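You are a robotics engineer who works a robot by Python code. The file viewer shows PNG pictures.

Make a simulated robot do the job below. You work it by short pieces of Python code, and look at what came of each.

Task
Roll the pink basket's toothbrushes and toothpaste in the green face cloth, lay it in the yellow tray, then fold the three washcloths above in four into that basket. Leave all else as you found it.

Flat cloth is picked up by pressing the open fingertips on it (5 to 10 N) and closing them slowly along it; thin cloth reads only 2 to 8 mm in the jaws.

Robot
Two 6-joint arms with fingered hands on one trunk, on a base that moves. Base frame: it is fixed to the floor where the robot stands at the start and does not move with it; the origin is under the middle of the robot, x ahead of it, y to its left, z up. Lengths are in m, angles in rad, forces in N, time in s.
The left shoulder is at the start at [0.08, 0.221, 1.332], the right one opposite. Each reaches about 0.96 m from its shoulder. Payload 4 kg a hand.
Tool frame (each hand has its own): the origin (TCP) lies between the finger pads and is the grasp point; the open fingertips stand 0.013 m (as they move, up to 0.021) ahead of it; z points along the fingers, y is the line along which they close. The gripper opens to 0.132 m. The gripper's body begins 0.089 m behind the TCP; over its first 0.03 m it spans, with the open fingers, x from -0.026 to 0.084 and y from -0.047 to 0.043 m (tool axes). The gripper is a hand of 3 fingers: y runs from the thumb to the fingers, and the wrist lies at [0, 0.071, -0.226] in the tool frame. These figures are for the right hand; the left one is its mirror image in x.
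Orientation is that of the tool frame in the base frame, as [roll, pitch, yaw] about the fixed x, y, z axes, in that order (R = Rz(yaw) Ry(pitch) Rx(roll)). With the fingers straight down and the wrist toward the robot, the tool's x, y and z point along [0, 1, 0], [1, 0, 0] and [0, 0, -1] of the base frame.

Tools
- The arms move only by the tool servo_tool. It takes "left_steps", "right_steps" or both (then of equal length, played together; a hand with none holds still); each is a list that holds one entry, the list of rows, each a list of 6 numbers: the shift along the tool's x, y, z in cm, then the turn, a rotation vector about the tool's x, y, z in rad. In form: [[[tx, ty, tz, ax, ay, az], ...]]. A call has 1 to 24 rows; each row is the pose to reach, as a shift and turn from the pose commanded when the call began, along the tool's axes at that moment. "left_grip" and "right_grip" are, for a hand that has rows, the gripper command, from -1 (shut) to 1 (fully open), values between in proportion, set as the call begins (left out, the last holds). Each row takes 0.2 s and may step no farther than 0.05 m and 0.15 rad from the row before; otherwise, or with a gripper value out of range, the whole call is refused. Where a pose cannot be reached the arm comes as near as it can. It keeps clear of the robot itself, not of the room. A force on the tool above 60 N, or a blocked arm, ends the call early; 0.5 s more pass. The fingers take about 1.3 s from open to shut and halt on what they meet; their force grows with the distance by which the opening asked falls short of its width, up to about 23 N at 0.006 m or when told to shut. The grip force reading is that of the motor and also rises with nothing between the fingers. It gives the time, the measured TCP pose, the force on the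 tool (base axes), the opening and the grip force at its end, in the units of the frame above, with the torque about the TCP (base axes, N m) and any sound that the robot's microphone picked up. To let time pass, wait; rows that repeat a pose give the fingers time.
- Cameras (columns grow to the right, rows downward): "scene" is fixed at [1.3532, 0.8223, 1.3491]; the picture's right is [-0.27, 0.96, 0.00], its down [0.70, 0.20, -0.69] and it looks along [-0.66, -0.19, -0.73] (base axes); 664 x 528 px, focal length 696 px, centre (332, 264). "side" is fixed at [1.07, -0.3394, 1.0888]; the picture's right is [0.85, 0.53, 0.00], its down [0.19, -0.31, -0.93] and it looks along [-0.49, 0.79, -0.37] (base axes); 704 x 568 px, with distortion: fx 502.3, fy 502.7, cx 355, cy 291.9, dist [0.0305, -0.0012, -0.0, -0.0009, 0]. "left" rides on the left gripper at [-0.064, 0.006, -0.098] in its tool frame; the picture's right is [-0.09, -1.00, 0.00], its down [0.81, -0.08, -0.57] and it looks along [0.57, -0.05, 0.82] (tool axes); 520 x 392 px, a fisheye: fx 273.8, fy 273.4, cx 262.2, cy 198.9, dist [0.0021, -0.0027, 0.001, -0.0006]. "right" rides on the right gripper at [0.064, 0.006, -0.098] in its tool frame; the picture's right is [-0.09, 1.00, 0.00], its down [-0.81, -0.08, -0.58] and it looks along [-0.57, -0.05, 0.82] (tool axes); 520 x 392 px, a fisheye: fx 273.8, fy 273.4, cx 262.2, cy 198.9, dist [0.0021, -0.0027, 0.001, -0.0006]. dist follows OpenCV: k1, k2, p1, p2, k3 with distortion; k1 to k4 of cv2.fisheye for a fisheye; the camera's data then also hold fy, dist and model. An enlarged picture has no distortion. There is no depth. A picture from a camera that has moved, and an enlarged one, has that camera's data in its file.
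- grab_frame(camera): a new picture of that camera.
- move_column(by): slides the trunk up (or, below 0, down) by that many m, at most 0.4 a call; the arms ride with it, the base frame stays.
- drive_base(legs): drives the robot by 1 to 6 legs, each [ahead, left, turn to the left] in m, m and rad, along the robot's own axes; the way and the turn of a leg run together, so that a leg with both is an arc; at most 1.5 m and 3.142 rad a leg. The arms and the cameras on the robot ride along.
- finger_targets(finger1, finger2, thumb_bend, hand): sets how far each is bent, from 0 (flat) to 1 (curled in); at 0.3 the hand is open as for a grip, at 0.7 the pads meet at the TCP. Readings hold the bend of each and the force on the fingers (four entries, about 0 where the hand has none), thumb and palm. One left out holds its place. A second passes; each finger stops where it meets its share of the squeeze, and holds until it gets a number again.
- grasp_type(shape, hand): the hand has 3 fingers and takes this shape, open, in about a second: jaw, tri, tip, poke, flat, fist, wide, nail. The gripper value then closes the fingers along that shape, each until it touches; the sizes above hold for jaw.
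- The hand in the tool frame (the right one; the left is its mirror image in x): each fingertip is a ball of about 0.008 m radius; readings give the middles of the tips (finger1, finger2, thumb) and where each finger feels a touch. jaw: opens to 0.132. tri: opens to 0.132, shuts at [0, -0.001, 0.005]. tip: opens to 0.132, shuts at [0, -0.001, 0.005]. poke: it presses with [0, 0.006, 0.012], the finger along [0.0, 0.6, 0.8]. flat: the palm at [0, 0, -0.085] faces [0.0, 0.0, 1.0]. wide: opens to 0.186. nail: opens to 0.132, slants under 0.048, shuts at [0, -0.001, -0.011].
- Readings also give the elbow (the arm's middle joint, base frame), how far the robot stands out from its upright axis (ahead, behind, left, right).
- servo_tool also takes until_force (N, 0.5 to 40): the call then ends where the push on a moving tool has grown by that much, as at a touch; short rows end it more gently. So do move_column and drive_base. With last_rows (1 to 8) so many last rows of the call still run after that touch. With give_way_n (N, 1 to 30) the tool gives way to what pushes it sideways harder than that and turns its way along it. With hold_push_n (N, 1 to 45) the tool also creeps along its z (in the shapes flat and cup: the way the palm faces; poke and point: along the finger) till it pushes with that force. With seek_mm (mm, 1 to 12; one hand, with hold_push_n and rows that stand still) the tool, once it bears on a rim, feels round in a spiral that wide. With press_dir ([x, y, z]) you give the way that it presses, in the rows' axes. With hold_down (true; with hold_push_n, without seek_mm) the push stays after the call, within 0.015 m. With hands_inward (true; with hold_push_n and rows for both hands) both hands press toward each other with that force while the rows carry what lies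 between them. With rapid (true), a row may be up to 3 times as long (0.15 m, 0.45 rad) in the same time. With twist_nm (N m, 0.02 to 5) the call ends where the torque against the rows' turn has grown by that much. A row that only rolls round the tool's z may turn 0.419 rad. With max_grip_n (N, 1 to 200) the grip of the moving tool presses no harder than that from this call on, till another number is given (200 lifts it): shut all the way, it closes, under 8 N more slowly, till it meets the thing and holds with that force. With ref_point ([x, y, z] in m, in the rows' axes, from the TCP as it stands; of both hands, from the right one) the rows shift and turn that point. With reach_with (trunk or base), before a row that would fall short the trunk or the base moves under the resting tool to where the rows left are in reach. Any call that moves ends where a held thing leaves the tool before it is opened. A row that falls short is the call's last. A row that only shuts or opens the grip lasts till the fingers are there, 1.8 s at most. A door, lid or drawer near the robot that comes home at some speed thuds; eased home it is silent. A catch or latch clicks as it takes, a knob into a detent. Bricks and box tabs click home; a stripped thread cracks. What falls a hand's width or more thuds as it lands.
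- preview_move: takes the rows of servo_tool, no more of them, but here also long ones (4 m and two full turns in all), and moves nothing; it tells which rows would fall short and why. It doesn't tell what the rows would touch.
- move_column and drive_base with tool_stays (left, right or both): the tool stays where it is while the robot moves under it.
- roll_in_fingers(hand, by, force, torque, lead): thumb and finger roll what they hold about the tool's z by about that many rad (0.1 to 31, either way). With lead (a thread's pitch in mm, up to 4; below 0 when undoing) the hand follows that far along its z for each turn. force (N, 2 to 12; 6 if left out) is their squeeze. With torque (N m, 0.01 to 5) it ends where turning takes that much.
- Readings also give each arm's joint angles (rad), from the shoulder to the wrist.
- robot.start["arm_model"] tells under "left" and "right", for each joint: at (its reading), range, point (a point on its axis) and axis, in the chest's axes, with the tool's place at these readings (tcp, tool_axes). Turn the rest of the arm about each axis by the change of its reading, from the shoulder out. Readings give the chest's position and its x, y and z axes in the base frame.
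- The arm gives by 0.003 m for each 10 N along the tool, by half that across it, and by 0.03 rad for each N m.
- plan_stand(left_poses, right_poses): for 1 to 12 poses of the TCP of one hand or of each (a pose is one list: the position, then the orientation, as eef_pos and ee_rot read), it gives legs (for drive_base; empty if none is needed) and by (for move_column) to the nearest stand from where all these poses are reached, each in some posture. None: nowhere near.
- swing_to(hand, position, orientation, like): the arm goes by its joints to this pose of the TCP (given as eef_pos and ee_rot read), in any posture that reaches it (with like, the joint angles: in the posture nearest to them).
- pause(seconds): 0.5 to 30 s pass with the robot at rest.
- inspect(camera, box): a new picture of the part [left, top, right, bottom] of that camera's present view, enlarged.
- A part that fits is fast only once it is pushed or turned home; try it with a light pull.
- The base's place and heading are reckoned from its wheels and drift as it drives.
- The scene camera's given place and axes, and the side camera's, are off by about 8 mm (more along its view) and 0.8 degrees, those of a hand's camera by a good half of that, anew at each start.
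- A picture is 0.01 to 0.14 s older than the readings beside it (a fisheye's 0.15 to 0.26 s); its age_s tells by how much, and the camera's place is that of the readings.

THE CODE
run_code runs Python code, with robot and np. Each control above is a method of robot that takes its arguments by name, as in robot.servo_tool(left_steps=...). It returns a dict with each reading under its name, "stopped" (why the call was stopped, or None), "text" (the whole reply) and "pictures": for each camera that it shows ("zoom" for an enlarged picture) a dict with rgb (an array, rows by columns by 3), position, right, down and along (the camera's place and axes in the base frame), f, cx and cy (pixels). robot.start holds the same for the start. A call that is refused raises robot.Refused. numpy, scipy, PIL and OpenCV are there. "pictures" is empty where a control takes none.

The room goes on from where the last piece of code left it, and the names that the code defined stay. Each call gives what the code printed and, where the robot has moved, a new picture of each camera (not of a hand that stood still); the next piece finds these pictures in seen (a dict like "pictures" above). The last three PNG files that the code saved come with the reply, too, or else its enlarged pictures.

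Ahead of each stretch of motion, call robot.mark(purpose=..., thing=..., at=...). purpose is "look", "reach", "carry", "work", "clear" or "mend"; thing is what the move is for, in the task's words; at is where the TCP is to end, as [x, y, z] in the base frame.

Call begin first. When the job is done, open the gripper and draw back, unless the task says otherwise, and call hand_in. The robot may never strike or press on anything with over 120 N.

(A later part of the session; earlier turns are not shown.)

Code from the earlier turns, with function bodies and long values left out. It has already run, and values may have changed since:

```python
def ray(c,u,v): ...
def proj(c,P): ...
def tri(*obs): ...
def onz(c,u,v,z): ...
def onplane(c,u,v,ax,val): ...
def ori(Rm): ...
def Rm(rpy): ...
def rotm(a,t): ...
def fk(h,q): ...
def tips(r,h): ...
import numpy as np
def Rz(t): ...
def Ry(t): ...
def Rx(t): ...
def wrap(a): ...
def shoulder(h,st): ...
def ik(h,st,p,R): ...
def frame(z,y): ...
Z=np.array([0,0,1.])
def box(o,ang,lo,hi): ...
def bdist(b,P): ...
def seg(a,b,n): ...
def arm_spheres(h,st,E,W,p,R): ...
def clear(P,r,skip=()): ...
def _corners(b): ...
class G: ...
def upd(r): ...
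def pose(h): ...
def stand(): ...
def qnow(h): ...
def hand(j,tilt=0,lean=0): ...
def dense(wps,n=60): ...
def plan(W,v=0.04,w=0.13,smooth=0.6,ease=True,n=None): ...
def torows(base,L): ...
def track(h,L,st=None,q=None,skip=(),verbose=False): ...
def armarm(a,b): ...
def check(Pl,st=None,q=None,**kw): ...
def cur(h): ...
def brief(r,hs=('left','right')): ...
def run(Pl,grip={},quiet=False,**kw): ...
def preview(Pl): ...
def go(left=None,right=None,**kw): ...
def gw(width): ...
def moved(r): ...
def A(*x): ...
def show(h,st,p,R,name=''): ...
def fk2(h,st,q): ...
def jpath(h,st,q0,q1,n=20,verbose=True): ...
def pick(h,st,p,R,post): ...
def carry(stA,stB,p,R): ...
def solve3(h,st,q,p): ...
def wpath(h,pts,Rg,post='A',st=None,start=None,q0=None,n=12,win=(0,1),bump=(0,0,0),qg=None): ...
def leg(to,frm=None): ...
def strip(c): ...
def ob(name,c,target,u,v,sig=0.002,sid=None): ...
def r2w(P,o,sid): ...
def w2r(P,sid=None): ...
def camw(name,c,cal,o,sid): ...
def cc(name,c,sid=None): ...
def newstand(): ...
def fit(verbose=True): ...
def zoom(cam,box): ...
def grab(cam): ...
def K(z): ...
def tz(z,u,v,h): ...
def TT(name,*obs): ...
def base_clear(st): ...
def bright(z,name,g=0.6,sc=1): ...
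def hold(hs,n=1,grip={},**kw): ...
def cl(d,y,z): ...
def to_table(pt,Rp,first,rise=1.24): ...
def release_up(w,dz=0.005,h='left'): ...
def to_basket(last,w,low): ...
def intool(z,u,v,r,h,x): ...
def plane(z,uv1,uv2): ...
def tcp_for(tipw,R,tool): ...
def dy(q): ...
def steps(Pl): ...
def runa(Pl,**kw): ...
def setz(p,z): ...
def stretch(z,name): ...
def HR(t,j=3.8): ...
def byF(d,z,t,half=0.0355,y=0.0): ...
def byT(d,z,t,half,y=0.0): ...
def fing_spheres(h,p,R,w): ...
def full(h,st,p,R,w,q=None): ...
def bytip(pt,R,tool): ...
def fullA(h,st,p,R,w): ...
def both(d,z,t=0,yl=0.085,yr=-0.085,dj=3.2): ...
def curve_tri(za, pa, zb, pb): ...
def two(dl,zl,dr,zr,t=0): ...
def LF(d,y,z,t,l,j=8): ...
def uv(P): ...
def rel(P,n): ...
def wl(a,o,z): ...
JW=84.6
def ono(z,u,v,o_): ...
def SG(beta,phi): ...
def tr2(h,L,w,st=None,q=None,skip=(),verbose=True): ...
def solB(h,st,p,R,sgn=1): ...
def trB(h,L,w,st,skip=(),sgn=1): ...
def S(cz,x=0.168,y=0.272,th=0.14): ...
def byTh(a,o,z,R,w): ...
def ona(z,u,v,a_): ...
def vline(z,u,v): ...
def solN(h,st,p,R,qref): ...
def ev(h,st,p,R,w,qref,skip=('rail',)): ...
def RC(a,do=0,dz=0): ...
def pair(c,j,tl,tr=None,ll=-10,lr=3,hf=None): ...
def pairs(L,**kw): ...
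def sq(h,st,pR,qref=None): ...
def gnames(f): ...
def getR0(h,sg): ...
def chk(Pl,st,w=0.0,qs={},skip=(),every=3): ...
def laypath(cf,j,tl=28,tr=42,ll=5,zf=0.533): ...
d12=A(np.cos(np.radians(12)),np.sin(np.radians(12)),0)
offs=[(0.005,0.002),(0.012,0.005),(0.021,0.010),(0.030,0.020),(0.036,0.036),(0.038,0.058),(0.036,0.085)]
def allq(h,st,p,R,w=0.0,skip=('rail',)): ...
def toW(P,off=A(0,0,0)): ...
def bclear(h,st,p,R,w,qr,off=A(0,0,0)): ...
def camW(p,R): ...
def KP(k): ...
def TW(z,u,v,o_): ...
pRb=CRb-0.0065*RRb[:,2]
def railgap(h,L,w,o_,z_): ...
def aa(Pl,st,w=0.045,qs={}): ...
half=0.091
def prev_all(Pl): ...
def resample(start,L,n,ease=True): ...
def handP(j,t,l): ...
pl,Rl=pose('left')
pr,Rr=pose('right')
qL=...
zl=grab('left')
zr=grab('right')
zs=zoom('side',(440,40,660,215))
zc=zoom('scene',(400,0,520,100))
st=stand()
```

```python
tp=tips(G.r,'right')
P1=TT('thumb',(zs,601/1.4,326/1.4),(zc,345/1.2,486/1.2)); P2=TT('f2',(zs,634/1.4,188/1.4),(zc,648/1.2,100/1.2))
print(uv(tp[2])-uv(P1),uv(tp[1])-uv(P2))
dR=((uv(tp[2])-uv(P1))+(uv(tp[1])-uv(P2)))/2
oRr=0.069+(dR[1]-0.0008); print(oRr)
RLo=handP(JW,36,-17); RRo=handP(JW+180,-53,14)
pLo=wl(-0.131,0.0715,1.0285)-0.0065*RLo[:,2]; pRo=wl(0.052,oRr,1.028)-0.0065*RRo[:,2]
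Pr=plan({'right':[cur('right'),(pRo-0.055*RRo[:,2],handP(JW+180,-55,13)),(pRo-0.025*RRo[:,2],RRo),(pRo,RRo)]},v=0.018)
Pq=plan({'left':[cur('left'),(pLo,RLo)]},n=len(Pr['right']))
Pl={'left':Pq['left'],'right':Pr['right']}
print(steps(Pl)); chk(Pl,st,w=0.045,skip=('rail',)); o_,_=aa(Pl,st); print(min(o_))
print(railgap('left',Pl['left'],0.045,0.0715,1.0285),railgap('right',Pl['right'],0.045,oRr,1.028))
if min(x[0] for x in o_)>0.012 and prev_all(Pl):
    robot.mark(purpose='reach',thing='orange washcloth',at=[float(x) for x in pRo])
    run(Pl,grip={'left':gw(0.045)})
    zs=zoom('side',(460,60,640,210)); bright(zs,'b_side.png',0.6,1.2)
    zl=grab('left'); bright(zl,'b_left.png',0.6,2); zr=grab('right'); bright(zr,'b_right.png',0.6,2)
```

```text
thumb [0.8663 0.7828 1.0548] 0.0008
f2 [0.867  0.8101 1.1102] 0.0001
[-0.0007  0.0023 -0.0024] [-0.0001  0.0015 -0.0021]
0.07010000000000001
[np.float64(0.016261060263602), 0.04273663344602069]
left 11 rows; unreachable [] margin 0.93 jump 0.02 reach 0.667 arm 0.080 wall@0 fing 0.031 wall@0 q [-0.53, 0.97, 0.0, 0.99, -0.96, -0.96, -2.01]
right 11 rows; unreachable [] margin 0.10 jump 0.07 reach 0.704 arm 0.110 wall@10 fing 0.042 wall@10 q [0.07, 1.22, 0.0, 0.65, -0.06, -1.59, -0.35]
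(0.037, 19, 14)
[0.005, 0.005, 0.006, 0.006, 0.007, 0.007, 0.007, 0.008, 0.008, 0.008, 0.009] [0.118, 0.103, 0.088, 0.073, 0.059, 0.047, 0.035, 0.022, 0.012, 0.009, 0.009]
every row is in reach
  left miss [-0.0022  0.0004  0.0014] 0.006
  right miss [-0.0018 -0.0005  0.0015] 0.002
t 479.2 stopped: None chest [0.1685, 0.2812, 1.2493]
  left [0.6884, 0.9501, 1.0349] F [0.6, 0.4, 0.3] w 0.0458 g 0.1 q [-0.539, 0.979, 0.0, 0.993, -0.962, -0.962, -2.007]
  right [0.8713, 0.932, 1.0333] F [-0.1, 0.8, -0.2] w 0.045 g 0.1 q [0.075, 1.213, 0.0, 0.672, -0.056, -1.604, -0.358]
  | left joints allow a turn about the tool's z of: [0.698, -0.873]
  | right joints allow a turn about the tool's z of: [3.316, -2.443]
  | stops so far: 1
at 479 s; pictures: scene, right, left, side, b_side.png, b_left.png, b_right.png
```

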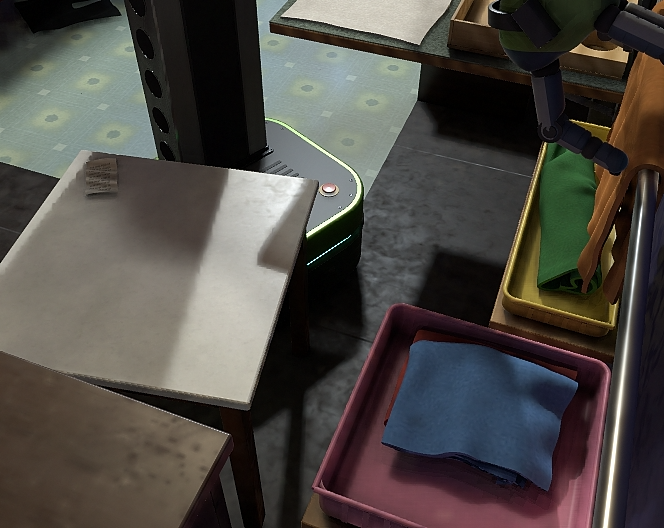

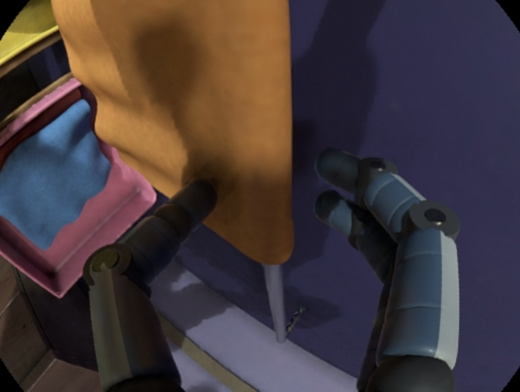

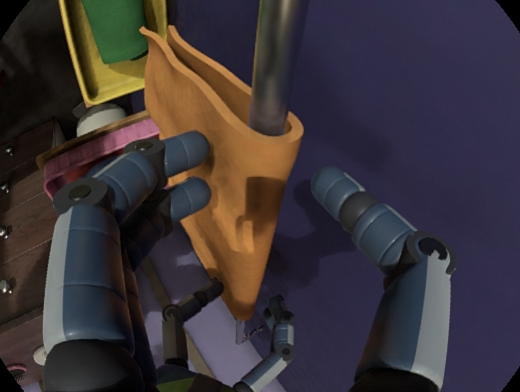

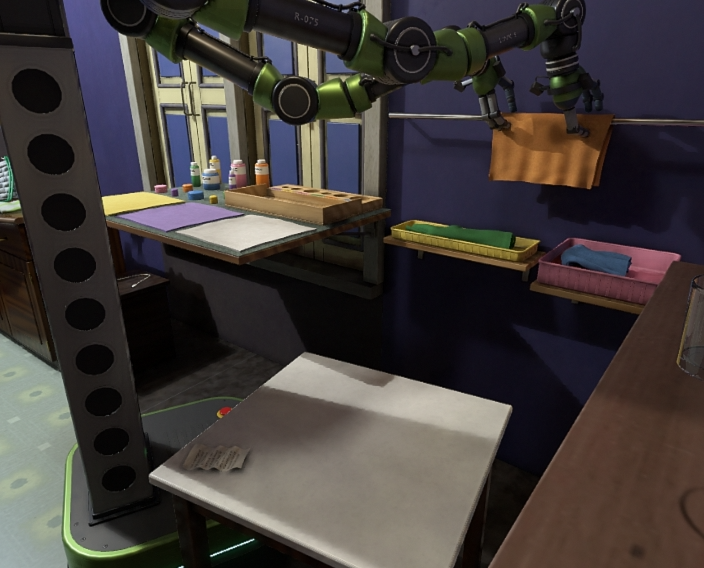

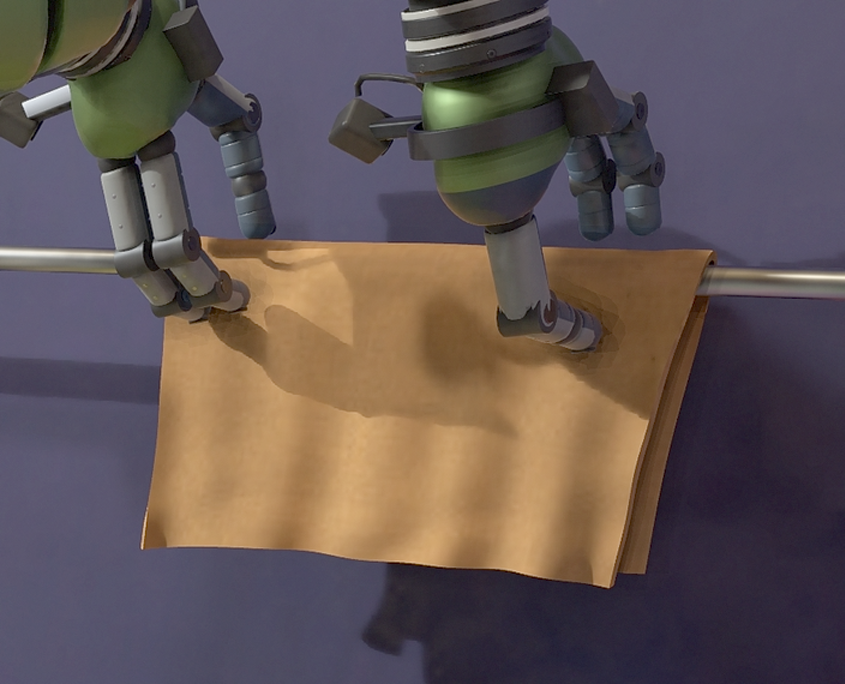

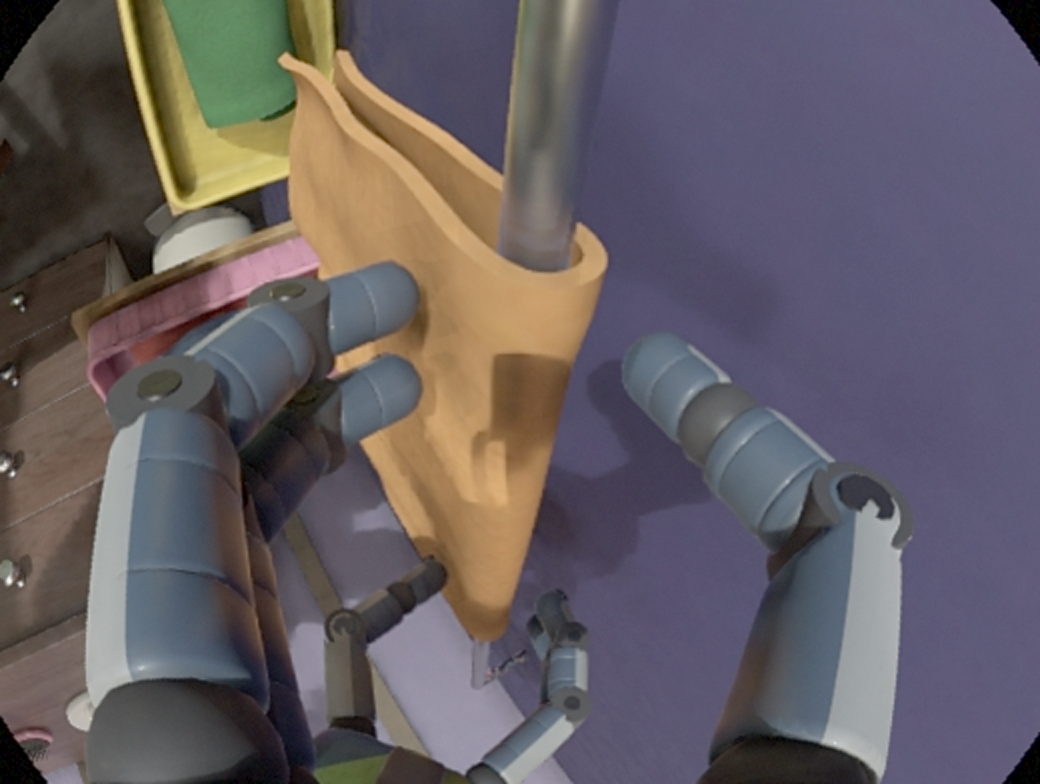

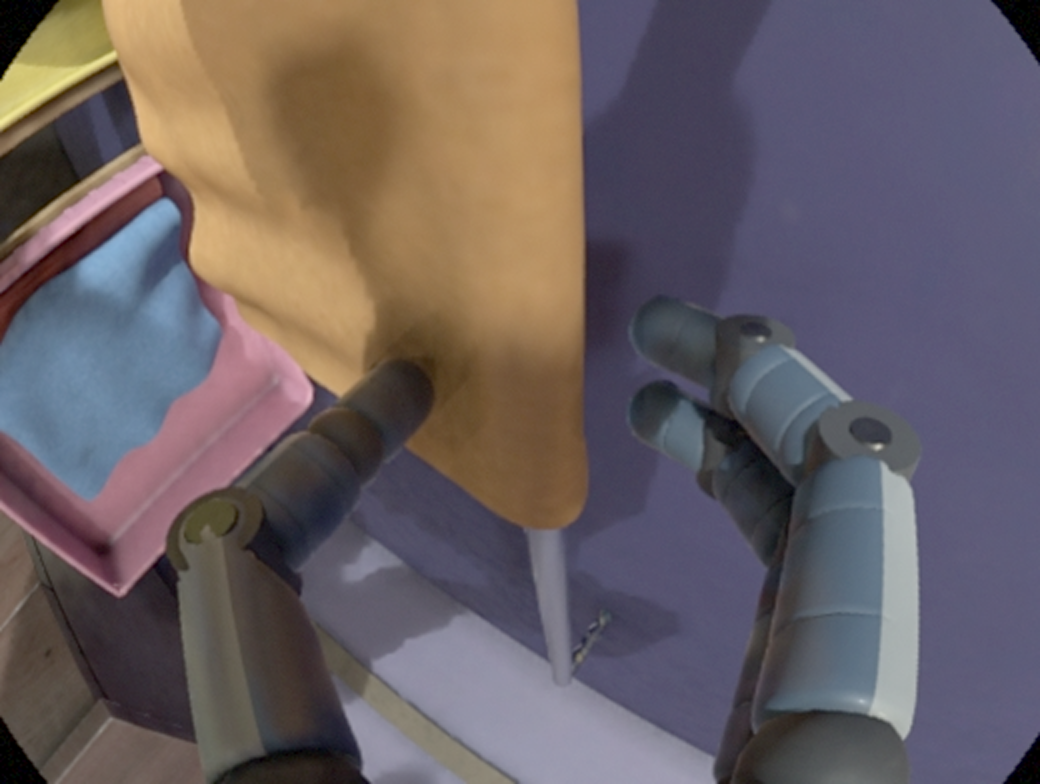

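```python
pl,Rl=cur('left'); pr,Rr=cur('right')
run({'left':[(pl,Rl)]*3,'right':[(pr,Rr)]*3},grip={'left':-1,'right':-1},max_grip_n=6)
print(G.r['left_fingertips'],G.r['right_fingertips'])
S_=[0.0025*(i+1) for i in range(9)]
dl=-hand(JW,36,0)[:,2]; dr=-hand(JW+180,-53,0)[:,2]
if max(np.abs(G.r['left_ft_force']).max(),np.abs(G.r['right_ft_force']).max())<8:
    run({'left':[(pl+dl*s,Rl) for s in S_],'right':[(pr+dr*s,Rr) for s in S_]},max_grip_n=7)
print(G.r['left_fingertips'],G.r['right_fingertips'])
zs=zoom('side',(460,60,640,210)); bright(zs,'b_side.png',0.6,1.2)
zl=grab('left'); bright(zl,'b_left.png',0.6,2); zr=grab('right'); bright(zr,'b_right.png',0.6,2)
```

```text
left miss [-0.0025 -0.0001  0.0012] 0.006
  right miss [-0.002   0.0006  0.0018] 0.002
t 481.7 stopped: None chest [0.1682, 0.2809, 1.2494]
  left [0.6881, 0.9496, 1.0347] F [-0.2, -3.0, 0.3] w 0.0161 g 5.8 q [-0.539, 0.977, 0.0, 0.993, -0.96, -0.962, -2.009]
  right [0.8711, 0.9331, 1.0336] F [0.3, 1.2, 2.4] w 0.0126 g 6.1 q [0.075, 1.216, 0.0, 0.667, -0.056, -1.6, -0.356]
  | left joints allow a turn about the tool's z of: [0.698, -0.873]
  | right joints allow a turn about the tool's z of: [3.316, -2.443]
  | stops so far: 1
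[[-0.0117, 0.0155, 0.0067], [0.012, 0.015, 0.0064], [0.0003, -0.0192, 0.0036]] [[0.012, 0.0145, 0.0062], [-0.0119, 0.0156, 0.0069], [0.0, -0.0189, 0.0039]]
  left miss [-0.0029  0.001   0.0024] 0.003
  right miss [-0.001   0.0009 -0.    ] 0.002
t 484.1 stopped: None chest [0.1658, 0.2832, 1.2502]
  left [0.6865, 0.9375, 1.0541] F [1.6, 0.0, -1.0] w 0.0119 g 6.9 q [-0.557, 0.976, 0.0, 1.054, -0.942, -1.011, -2.056]
  right [0.8704, 0.9155, 1.0453] F [-0.6, 0.5, 0.1] w 0.0087 g 7.0 q [0.087, 1.15, 0.0, 0.843, -0.052, -1.71, -0.375]
  | left joints allow a turn about the tool's z of: [0.698, -1.047]
  | right joints allow a turn about the tool's z of: [3.491, -2.618]
  | stops so far: 1
[[-0.0116, 0.0105, 0.0043], [0.0122, 0.009, 0.0042], [0.0001, -0.0117, 0.002]] [[0.0121, 0.0082, 0.0041], [-0.0119, 0.0069, 0.0045], [0.0002, -0.011, 0.0029]]
at 485 s; pictures: scene, right, left, side, b_side.png, b_left.png, b_right.png
```

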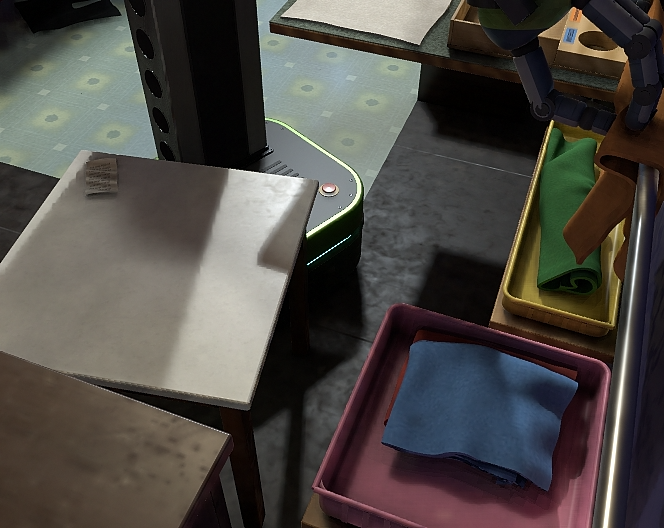

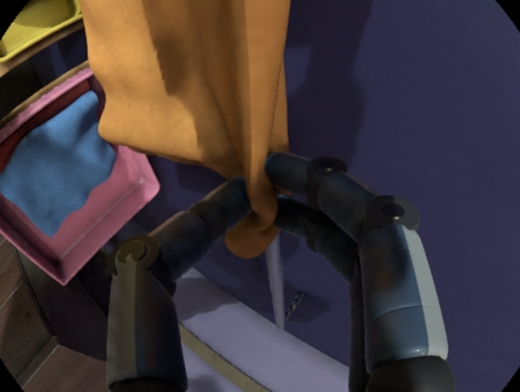

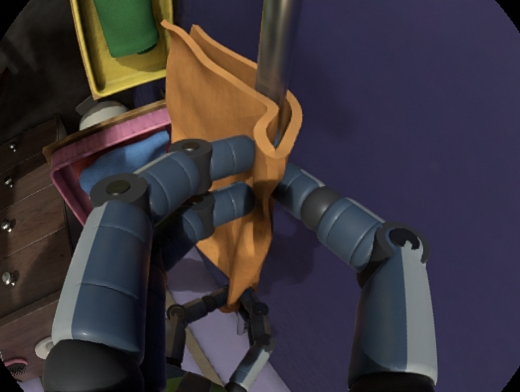

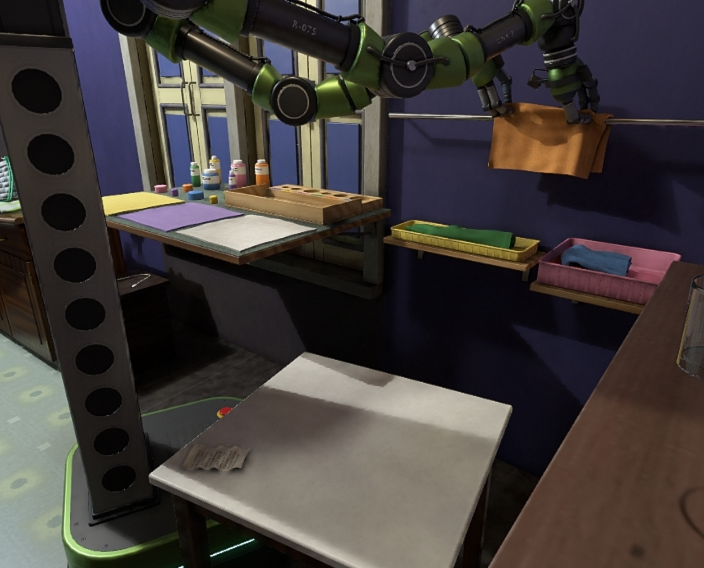

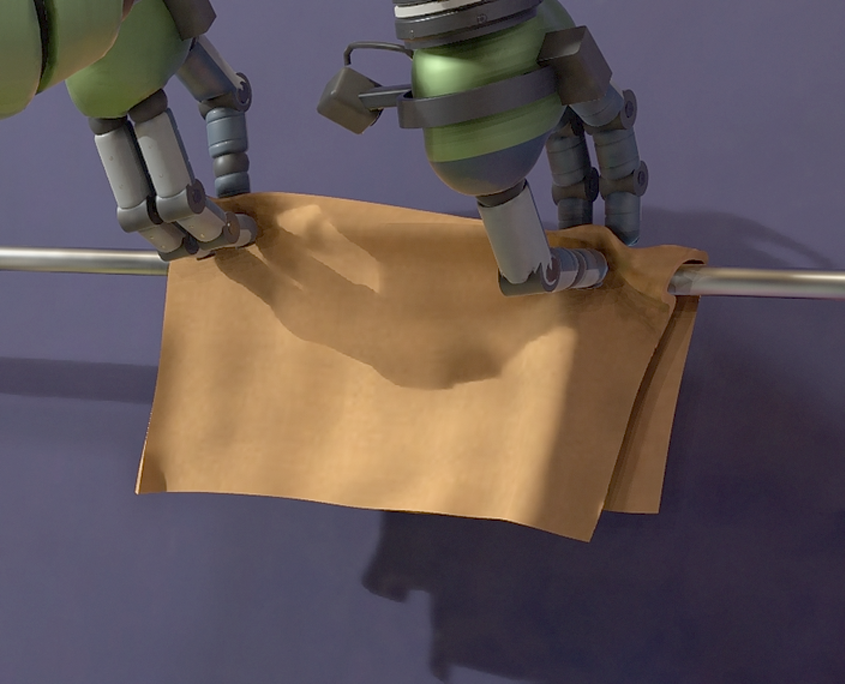

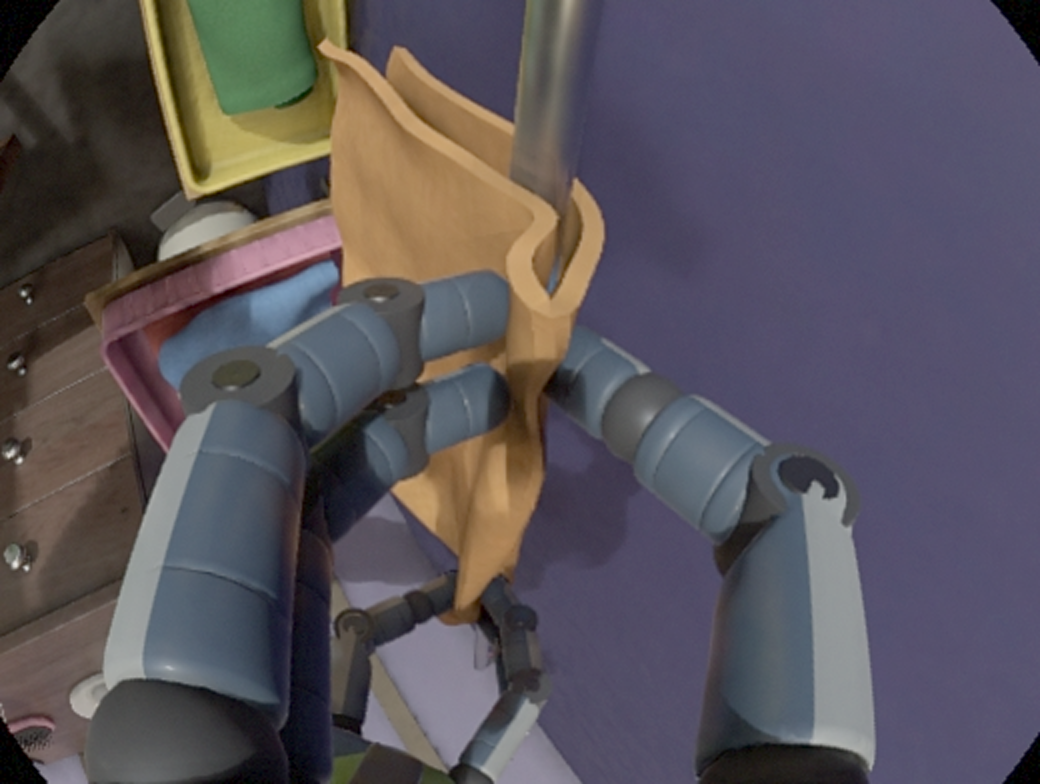

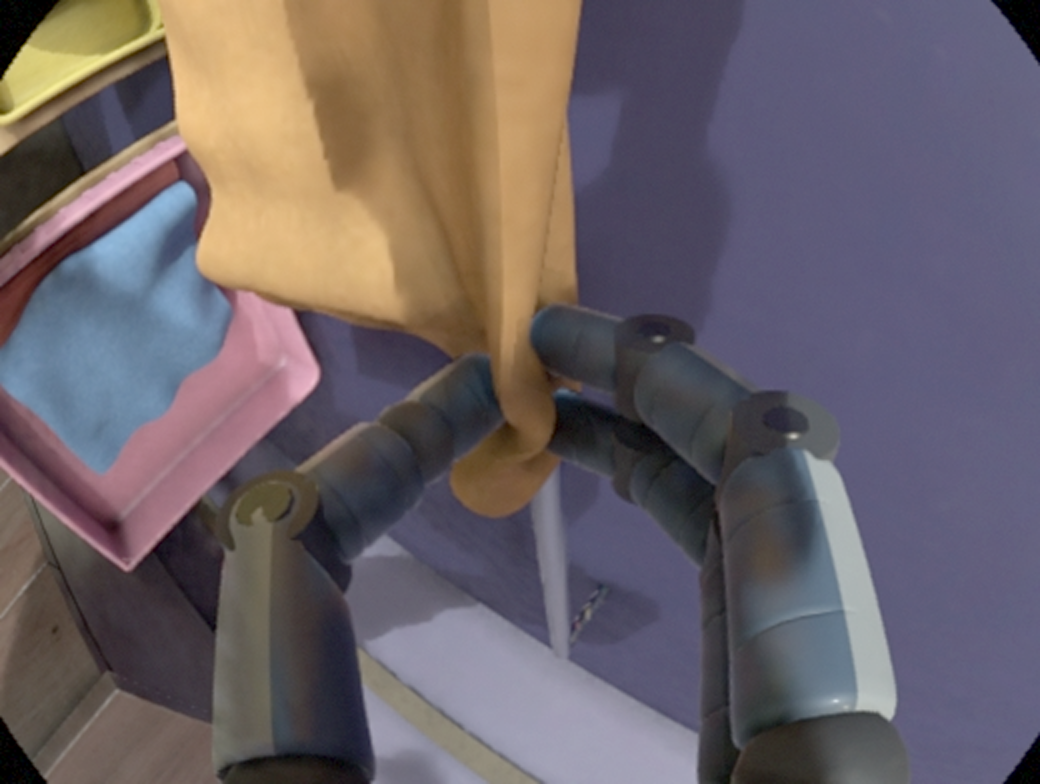

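```python
G.cmd={}
def pair(c,j,tl,tr=None,ll=-10,lr=3,hf=None):
    hf=half if hf is None else hf
    tr=tl if tr is None else tr
    n=A(-np.sin(np.radians(j)),np.cos(np.radians(j)),0)
    return (c+n*hf,handP(j,tl,ll)),(c-n*hf,handP(j+180,-tr,lr))
st=stand(); pl,Rl=pose('left'); pr,Rr=pose('right')
half=0.0915
a0,o0,z0=uv((pl+pr)/2); print(a0,o0,z0)
s1=st[:3]+(1.31,); dzc=1.31-st[3]
W=pairs([(wl(a0-0.01,o0+0.045,z0+dzc+0.015),JW,38,58,-16,14),(wl(a0-0.03,o0+0.125,z0+dzc+0.02),JW,40,66,-14,12)])
PlA=plan({'left':[(pl+Z*dzc,Rl)]+W['left'],'right':[(pr+Z*dzc,Rr)]+W['right']},v=0.02)
chk(PlA,s1,skip=('rail',)); print(min(aa(PlA,s1)[0]))
stB=(0.167,0.278,0.11,1.31)
eL=carry(s1,stB,*PlA['left'][-1]); eR=carry(s1,stB,*PlA['right'][-1]); print(eL[0],eR[0])
def laypath2(cf,j,tl=28,tr=42,ll=1,lr=10,zf=0.534):
    d=A(np.cos(np.radians(j)),np.sin(np.radians(j)),0)
    P=lambda s,z: A(cf[0],cf[1],z)+d*s
    return [(P(0.178,0.73),j,tl+4,tr+3,ll,lr),(P(0.172,0.665),j,tl,tr,ll,lr),(P(0.135,0.634),j,tl,tr,ll,lr),(P(0.09,0.596),j,tl,tr,ll,lr),(P(0.045,0.556),j,tl,tr,ll,lr),(P(0,zf),j,tl,tr,ll,lr)]
W2=pairs([(A(0.885,0.225,0.94),23,37,56,-7,11)]+laypath2((0.655,0.292),12))
PlB=plan({'left':[eL]+W2['left'],'right':[eR]+W2['right']},n=24,smooth=0.4)
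chk(PlB,stB); print(min(aa(PlB,stB)[0]))
pl_,Rl_=PlB['left'][-1]; pr_,Rr_=PlB['right'][-1]
chk({'left':[(pl_-d12*s+Z*z,Rl_) for s,z in offs],'right':[(pr_-d12*s+Z*z,Rr_) for s,z in offs]},stB,w=0.04,qs={'left':[-1.6,-0.8,-1.1],'right':[0,-1.1,0.2]})
```

```text
-0.0433 0.09 1.0497
left 9 rows; unreachable [] margin 0.75 jump 0.03 reach 0.651 arm 0.116 wall@0 fing 0.073 wall@0 q [-0.74, 0.76, 0.0, 1.49, -1.08, -1.26, -2.19]
right 9 rows; unreachable [] margin 0.06 jump 0.05 reach 0.678 arm 0.135 wall@0 fing 0.080 wall@0 q [0.2, 0.74, 0.0, 1.66, 0.14, -1.94, -0.4]
(0.033, 19, 14)
[0.8802 0.2246 1.1295] [0.9784 0.0702 1.1295]
left 24 rows; unreachable [] margin 0.76 jump 0.23 reach 0.679 arm 0.039 desk@23 fing 0.016 table@23 q [-0.69, 0.03, 0.0, 0.89, -1.71, -0.74, -1.04]
right 24 rows; unreachable [] margin 0.07 jump 0.23 reach 0.663 arm 0.072 table@23 fing 0.015 table@23 q [-0.36, 0.04, 0.0, 1.06, -0.15, -1.11, 0.45]
(0.034, 22, 23)
left 7 rows; unreachable [] margin 0.89 jump 0.12 reach 0.676 arm 0.022 desk@4 fing 0.008 table@0 q [-0.78, -0.2, 0.0, 1.43, -1.36, -0.84, -1.47]
right 7 rows; unreachable [] margin 0.61 jump 0.25 reach 0.653 arm 0.074 table@0 fing 0.004 table@0 q [-0.39, -0.17, 0.0, 1.55, -0.14, -1.39, 0.43]
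at 485 s; pictures: none, as the robot has not moved
```

```python
robot.mark(purpose='carry',thing='orange washcloth',at=[float(x) for x in PlB['left'][-1][0]])
run({'left':[(pl+Z*0.003,Rl),(pl+Z*0.006,Rl)],'right':[(pr+Z*0.007,Rr),(pr+Z*0.013,Rr)]},max_grip_n=15,quiet=True)
moved(robot.move_column(by=1.31-stand()[3]))
PlA=go(left=W['left'],right=W['right'],v=0.02)
chk(PlA,stand(),skip=('rail',))
if prev_all(PlA):
    run(PlA)
    zs=zoom('side',(440,20,660,210)); bright(zs,'b_side.png',0.6,1.2)
```

```text
t 487.1 stopped: None chest [0.1676, 0.2818, 1.3105]
  left [0.6876, 0.9369, 1.1183] F [0.6, 0.2, 0.9] w 0.0102 g 15.0 q [-0.557, 0.981, 0.0, 1.058, -0.937, -1.016, -2.065]
  right [0.8687, 0.9143, 1.1189] F [-1.2, 0.2, 0.1] w 0.0072 g 14.3 q [0.087, 1.168, 0.0, 0.845, -0.052, -1.73, -0.375]
  | stops so far: 1
[0.1664, 0.2786, 1.02]
left 9 rows; unreachable [] margin 0.75 jump 0.03 reach 0.650 arm 0.117 wall@0 fing 0.074 wall@0 q [-0.74, 0.76, 0.0, 1.5, -1.07, -1.25, -2.19]
right 9 rows; unreachable [] margin 0.06 jump 0.04 reach 0.676 arm 0.136 wall@0 fing 0.081 wall@0 q [0.2, 0.73, 0.0, 1.66, 0.14, -1.94, -0.4]
every row is in reach
  left miss [-0.0013  0.0003  0.0013] 0.002
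  right miss [0.0006 0.0013 0.0004] 0.005
t 490.1 stopped: None chest [0.1675, 0.2816, 1.3106]
  left [0.6444, 0.8138, 1.1308] F [1.7, 0.3, -1.5] w 0.0099 g 15.1 q [-0.742, 0.77, 0.0, 1.487, -1.072, -1.253, -2.194]
  right [0.8285, 0.7975, 1.1299] F [-0.7, -0.1, -0.5] w 0.0072 g 15.2 q [0.206, 0.742, 0.0, 1.662, 0.138, -1.943, -0.407]
  | left joints allow a turn about the tool's z of: [0.698, -1.222]
  | right joints allow a turn about the tool's z of: [3.491, -2.618]
  | stops so far: 1
at 490 s; pictures: scene, right, left, side, b_side.png
```

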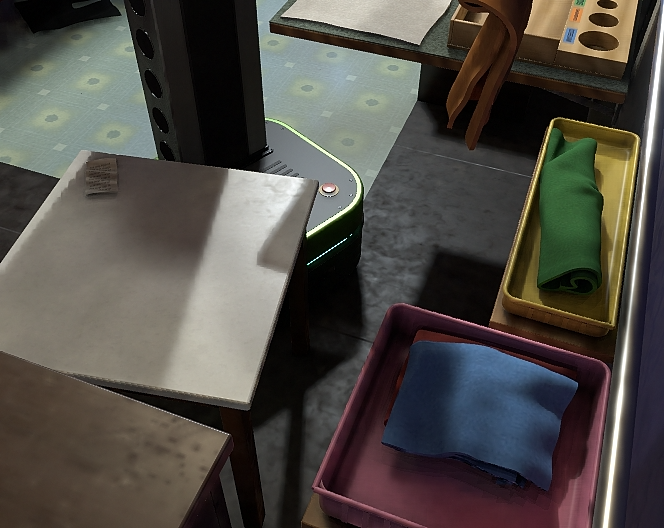

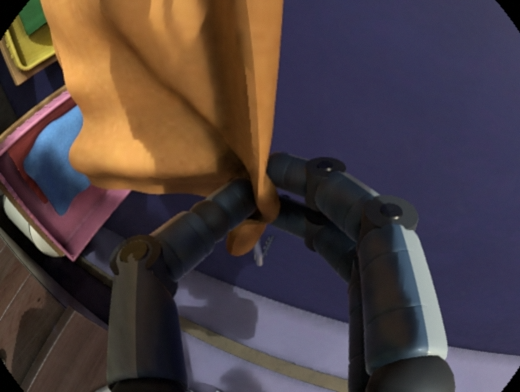

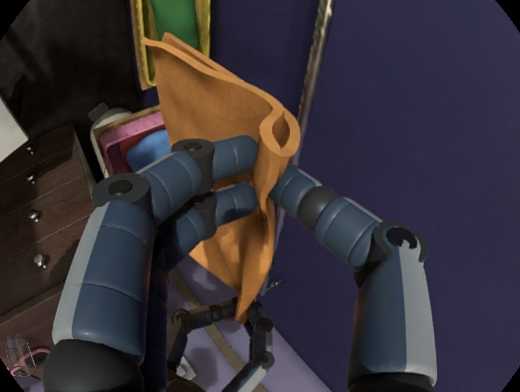

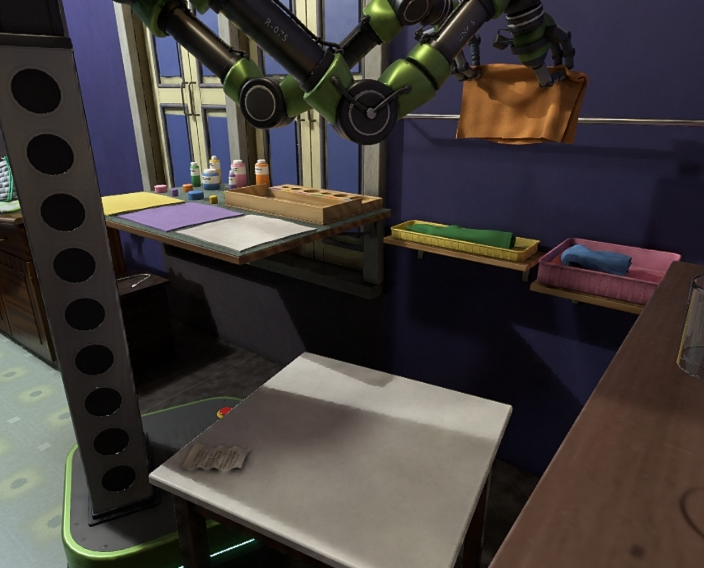

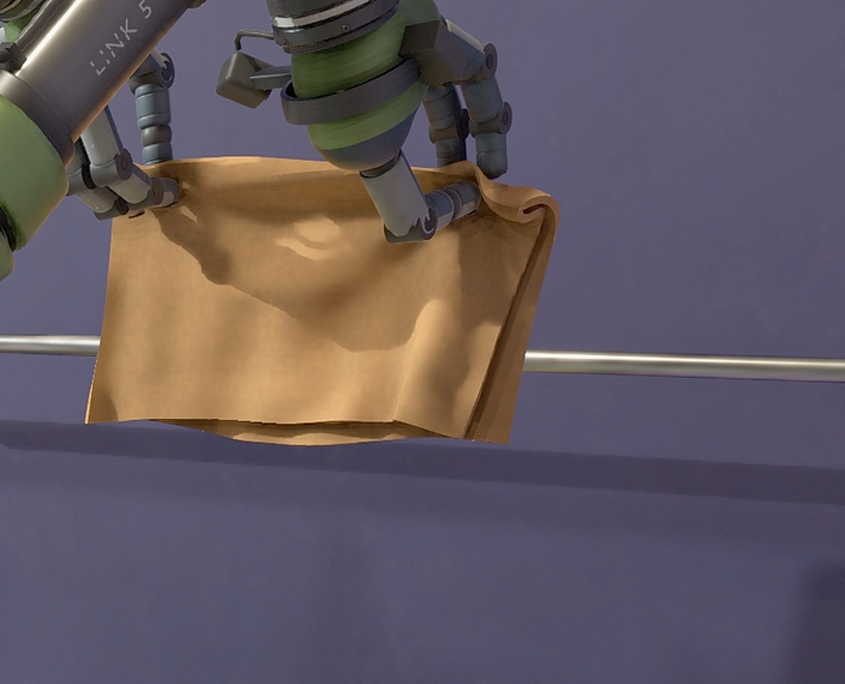

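```python
moved(robot.drive_base(legs=[[0,0,0.10-stand()[2]]])); newstand()
st=stand(); print(st,base_clear(st))
half=0.0905
W2=pairs([(A(0.885,0.225,0.94),23,37,56,-7,11)]+laypath2((0.658,0.292),12))
Pl=go(left=W2['left'],right=W2['right'],n=24,smooth=0.4)
print(steps(Pl)); chk(Pl,st); print(min(aa(Pl,st)[0])); prev_all(Pl)
print([round(float(np.linalg.norm(a[0]-b[0])),4) for a,b in zip(Pl['left'],Pl['right'])])
```

```text
t 494.3 stopped: None chest [0.1681, 0.2768, 1.3099]
  left [0.8813, 0.2234, 1.1304] F [0.0, -1.3, -1.2] w 0.0093 g 14.9 q [-0.742, 0.77, 0.0, 1.487, -1.072, -1.253, -2.194]
  right [0.9789, 0.0665, 1.1309] F [-1.1, 1.2, -0.9] w 0.0071 g 15.1 q [0.204, 0.742, 0.0, 1.662, 0.138, -1.943, -0.407]
  | stops so far: 1
[0.1616, 0.2803, 0.108]
(0.1681, 0.2768, 0.108, 1.3099) (0.013, 0.041)
[np.float64(0.03267064758167477), 0.03535712480714517]
left 24 rows; unreachable [] margin 0.76 jump 0.12 reach 0.680 arm 0.041 desk@23 fing 0.016 table@23 q [-0.68, 0.03, 0.0, 0.89, -1.71, -0.74, -1.04]
right 24 rows; unreachable [] margin 0.07 jump 0.07 reach 0.665 arm 0.072 table@23 fing 0.015 table@23 q [-0.37, 0.04, 0.0, 1.05, -0.15, -1.11, 0.45]
(0.032, 22, 23)
every row is in reach
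[0.1843, 0.1835, 0.1828, 0.1822, 0.1817, 0.1813, 0.181, 0.1806, 0.1804, 0.1802, 0.1802, 0.1803, 0.1805, 0.1808, 0.181, 0.181, 0.181, 0.181, 0.181, 0.181, 0.181, 0.181, 0.181, 0.181]
at 494 s; pictures: scene, right, left, side
```

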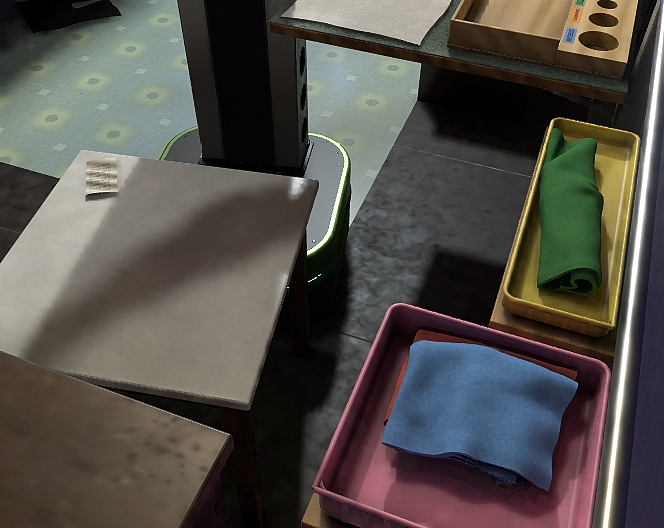

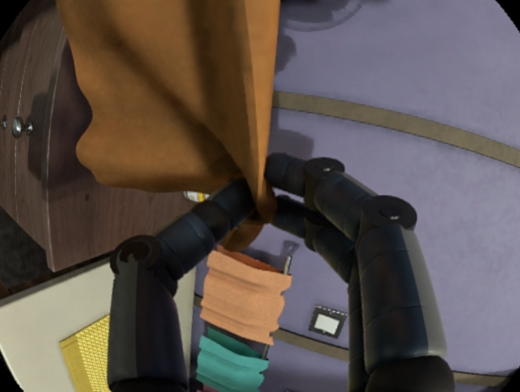

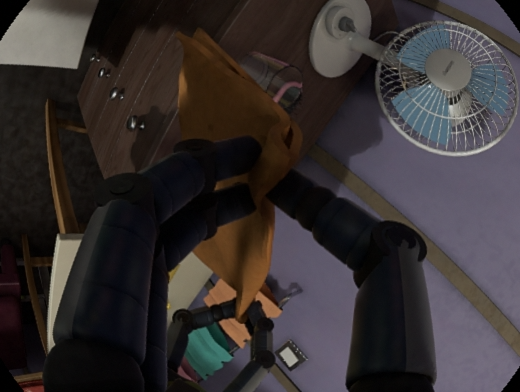

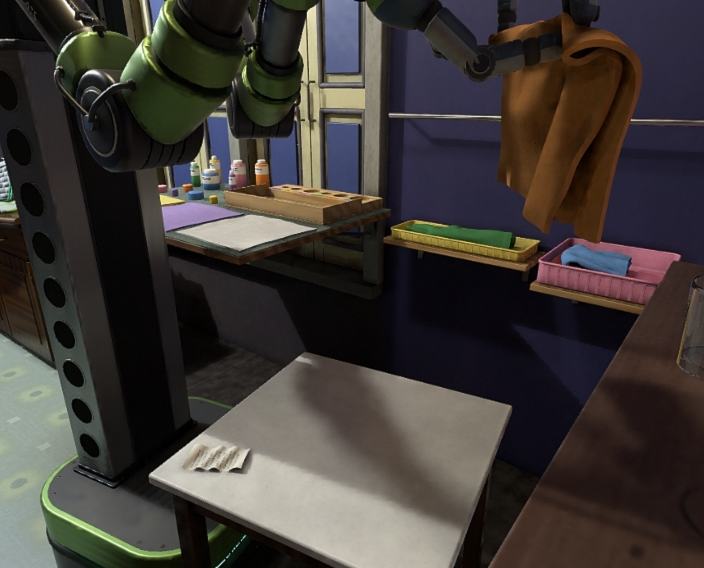

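```python
import inspect as _i
print({h:len(Pl[h]) for h in Pl})
for h in Pl:
    print(h, np.round(cur(h)[0],3), np.round(Pl[h][0][0],3), np.round(Pl[h][-1][0],3))
print(d12, offs)
```

```text
{'left': 24, 'right': 24}
left [0.881 0.223 1.13 ] [0.879 0.23  1.116] [0.639 0.381 0.534]
right [0.979 0.066 1.131] [0.974 0.072 1.116] [0.677 0.203 0.534]
[0.9781 0.2079 0.    ] [(0.005, 0.002), (0.012, 0.005), (0.021, 0.01), (0.03, 0.02), (0.036, 0.036), (0.038, 0.058), (0.036, 0.085)]
at 494 s; pictures: none, as the robot has not moved
```

```python
robot.mark(purpose='carry',thing='orange washcloth',at=[float(x) for x in Pl['left'][-1][0]])
r=run(Pl)
z1=zoom('side',(230,330,510,560)); bright(z1,'a.png',0.7)
z2=zoom('scene',(0,170,280,400)); bright(z2,'b.png',0.7)
```

```text
left miss [ 0.0024 -0.003  -0.0009] 0.003
  right miss [-0.0021 -0.0013 -0.0005] 0.006
t 500.5 stopped: None chest [0.1664, 0.2787, 1.3104]
  left [0.6416, 0.3775, 0.5331] F [-0.6, -0.5, -1.0] w 0.0094 g 15.2 q [-0.688, 0.061, 0.0, 0.85, -1.723, -0.742, -1.014]
  right [0.6747, 0.2022, 0.5335] F [0.5, 1.3, -0.1] w 0.0072 g 15.0 q [-0.354, 0.051, 0.0, 1.04, -0.155, -1.103, 0.435]
  | left joints allow a turn about the tool's z of: [0.698, -1.047]
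  | right joints allow a turn about the tool's z of: [2.443, -1.047]
  | stops so far: 1
at 500 s; pictures: scene, right, left, side, a.png, b.png
```

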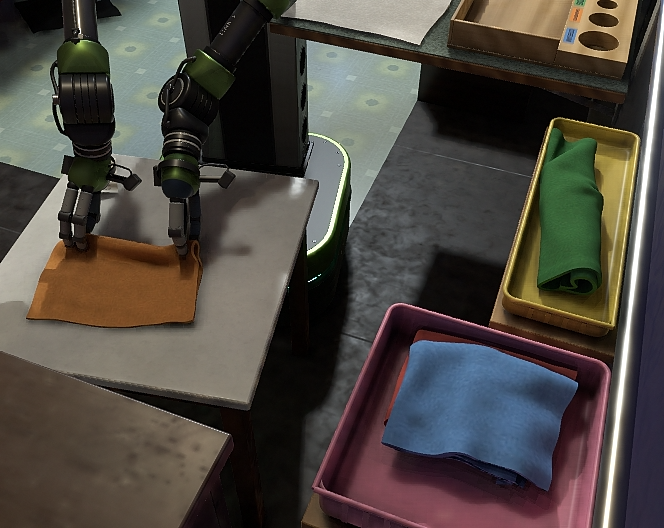

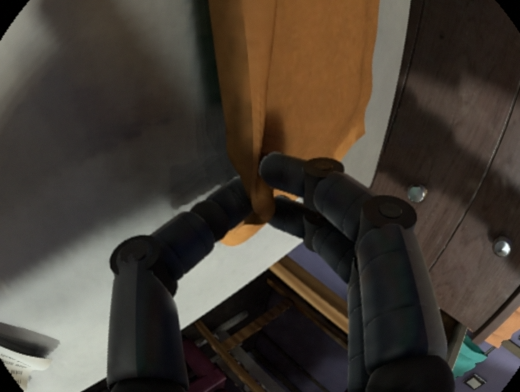

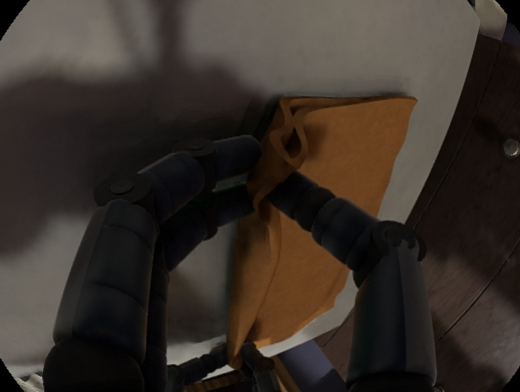

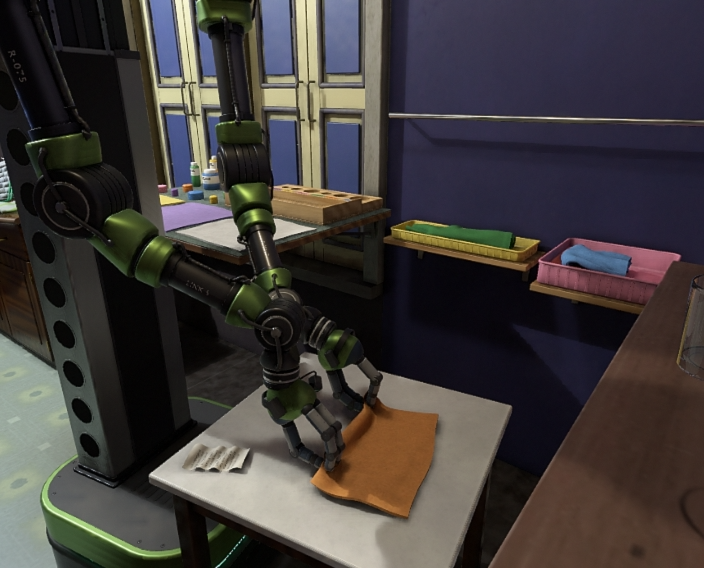

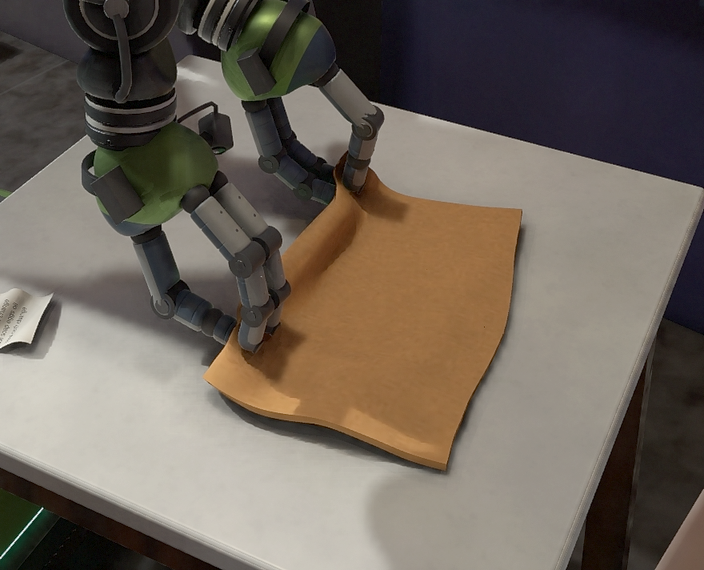

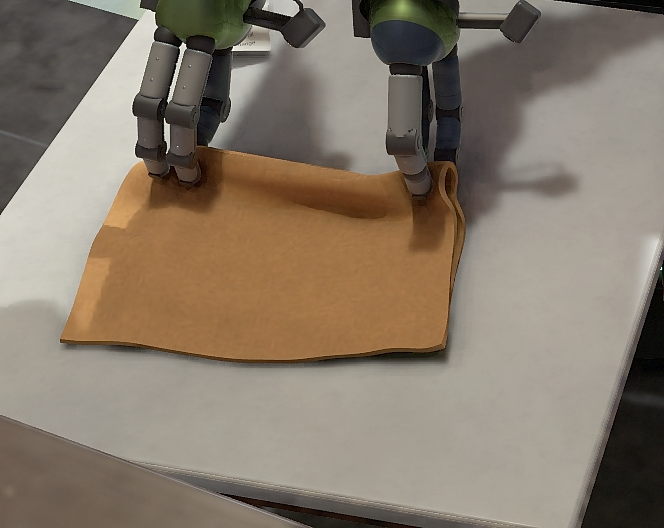

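```python
z1=zoom('side',(300,440,430,540)); bright(z1,'a.png',0.55)
z2=zoom('scene',(10,220,130,340)); bright(z2,'b.png',0.55)
z3=zoom('scene',(100,220,220,340)); bright(z3,'c.png',0.55)
```

```text
at 500 s; pictures: a.png, b.png, c.png
```

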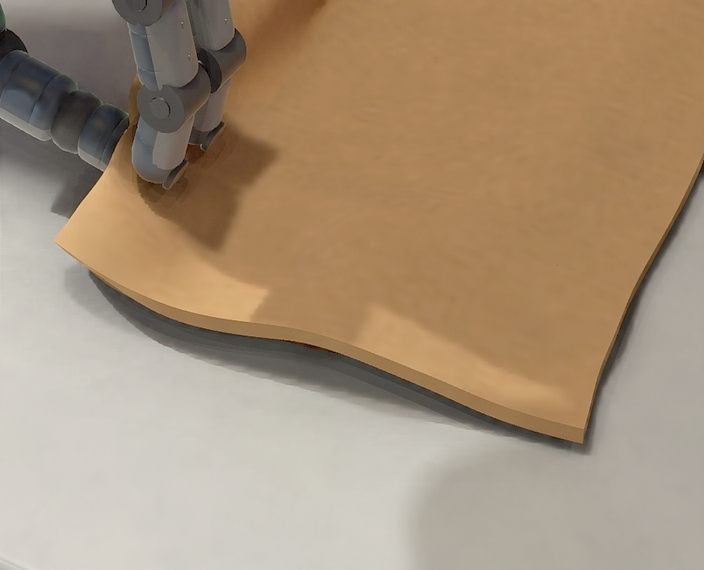

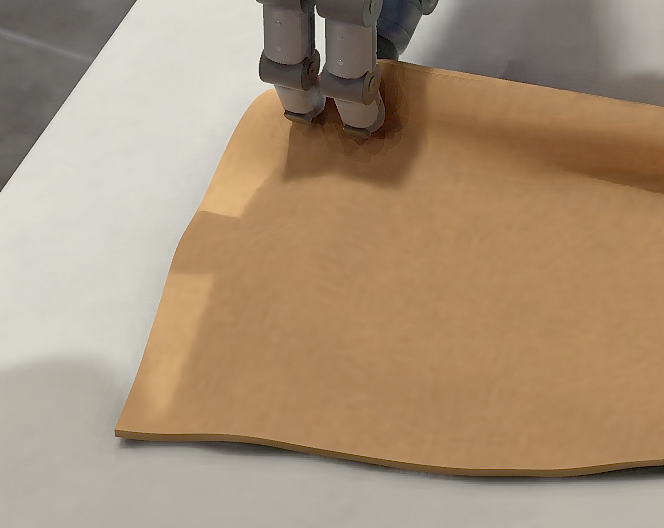

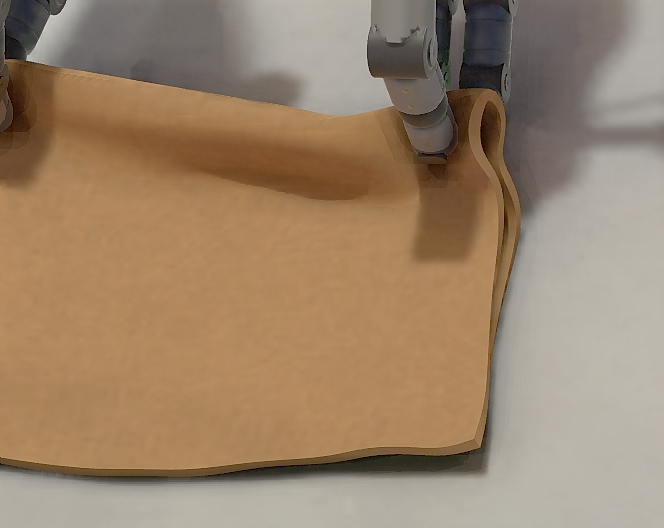

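```python
TT('hemR',(z1,584,430),(z2,116,431))
TT('hump',(z1,285,324),(z2,183,238))
TT('ridgeR',(z1,57,240),(z2,258,98))
zs=zoom('side',(350,380,460,470)); bright(zs,'a.png',0.55)
zr=zoom('side',(335,480,395,528)); bright(zr,'b.png',0.35)
zl=zoom('left',(230,70,440,230)); bright(zl,'c.png',0.5)
print(tips('left'),tips('right'))
```

```text
hemR [0.828  0.1876 0.508 ] 0.001
hump [0.7458 0.1673 0.5179] 0.0026
ridgeR [0.6749 0.1568 0.5206] 0.0033
Traceback (most recent call last):
  File "code243", line 7, in <module>
    print(tips('left'),tips('right'))
          ~~~~^^^^^^^^
TypeError: tips() missing 1 required positional argument: 'h'
at 500 s; pictures: a.png, b.png, c.png
```

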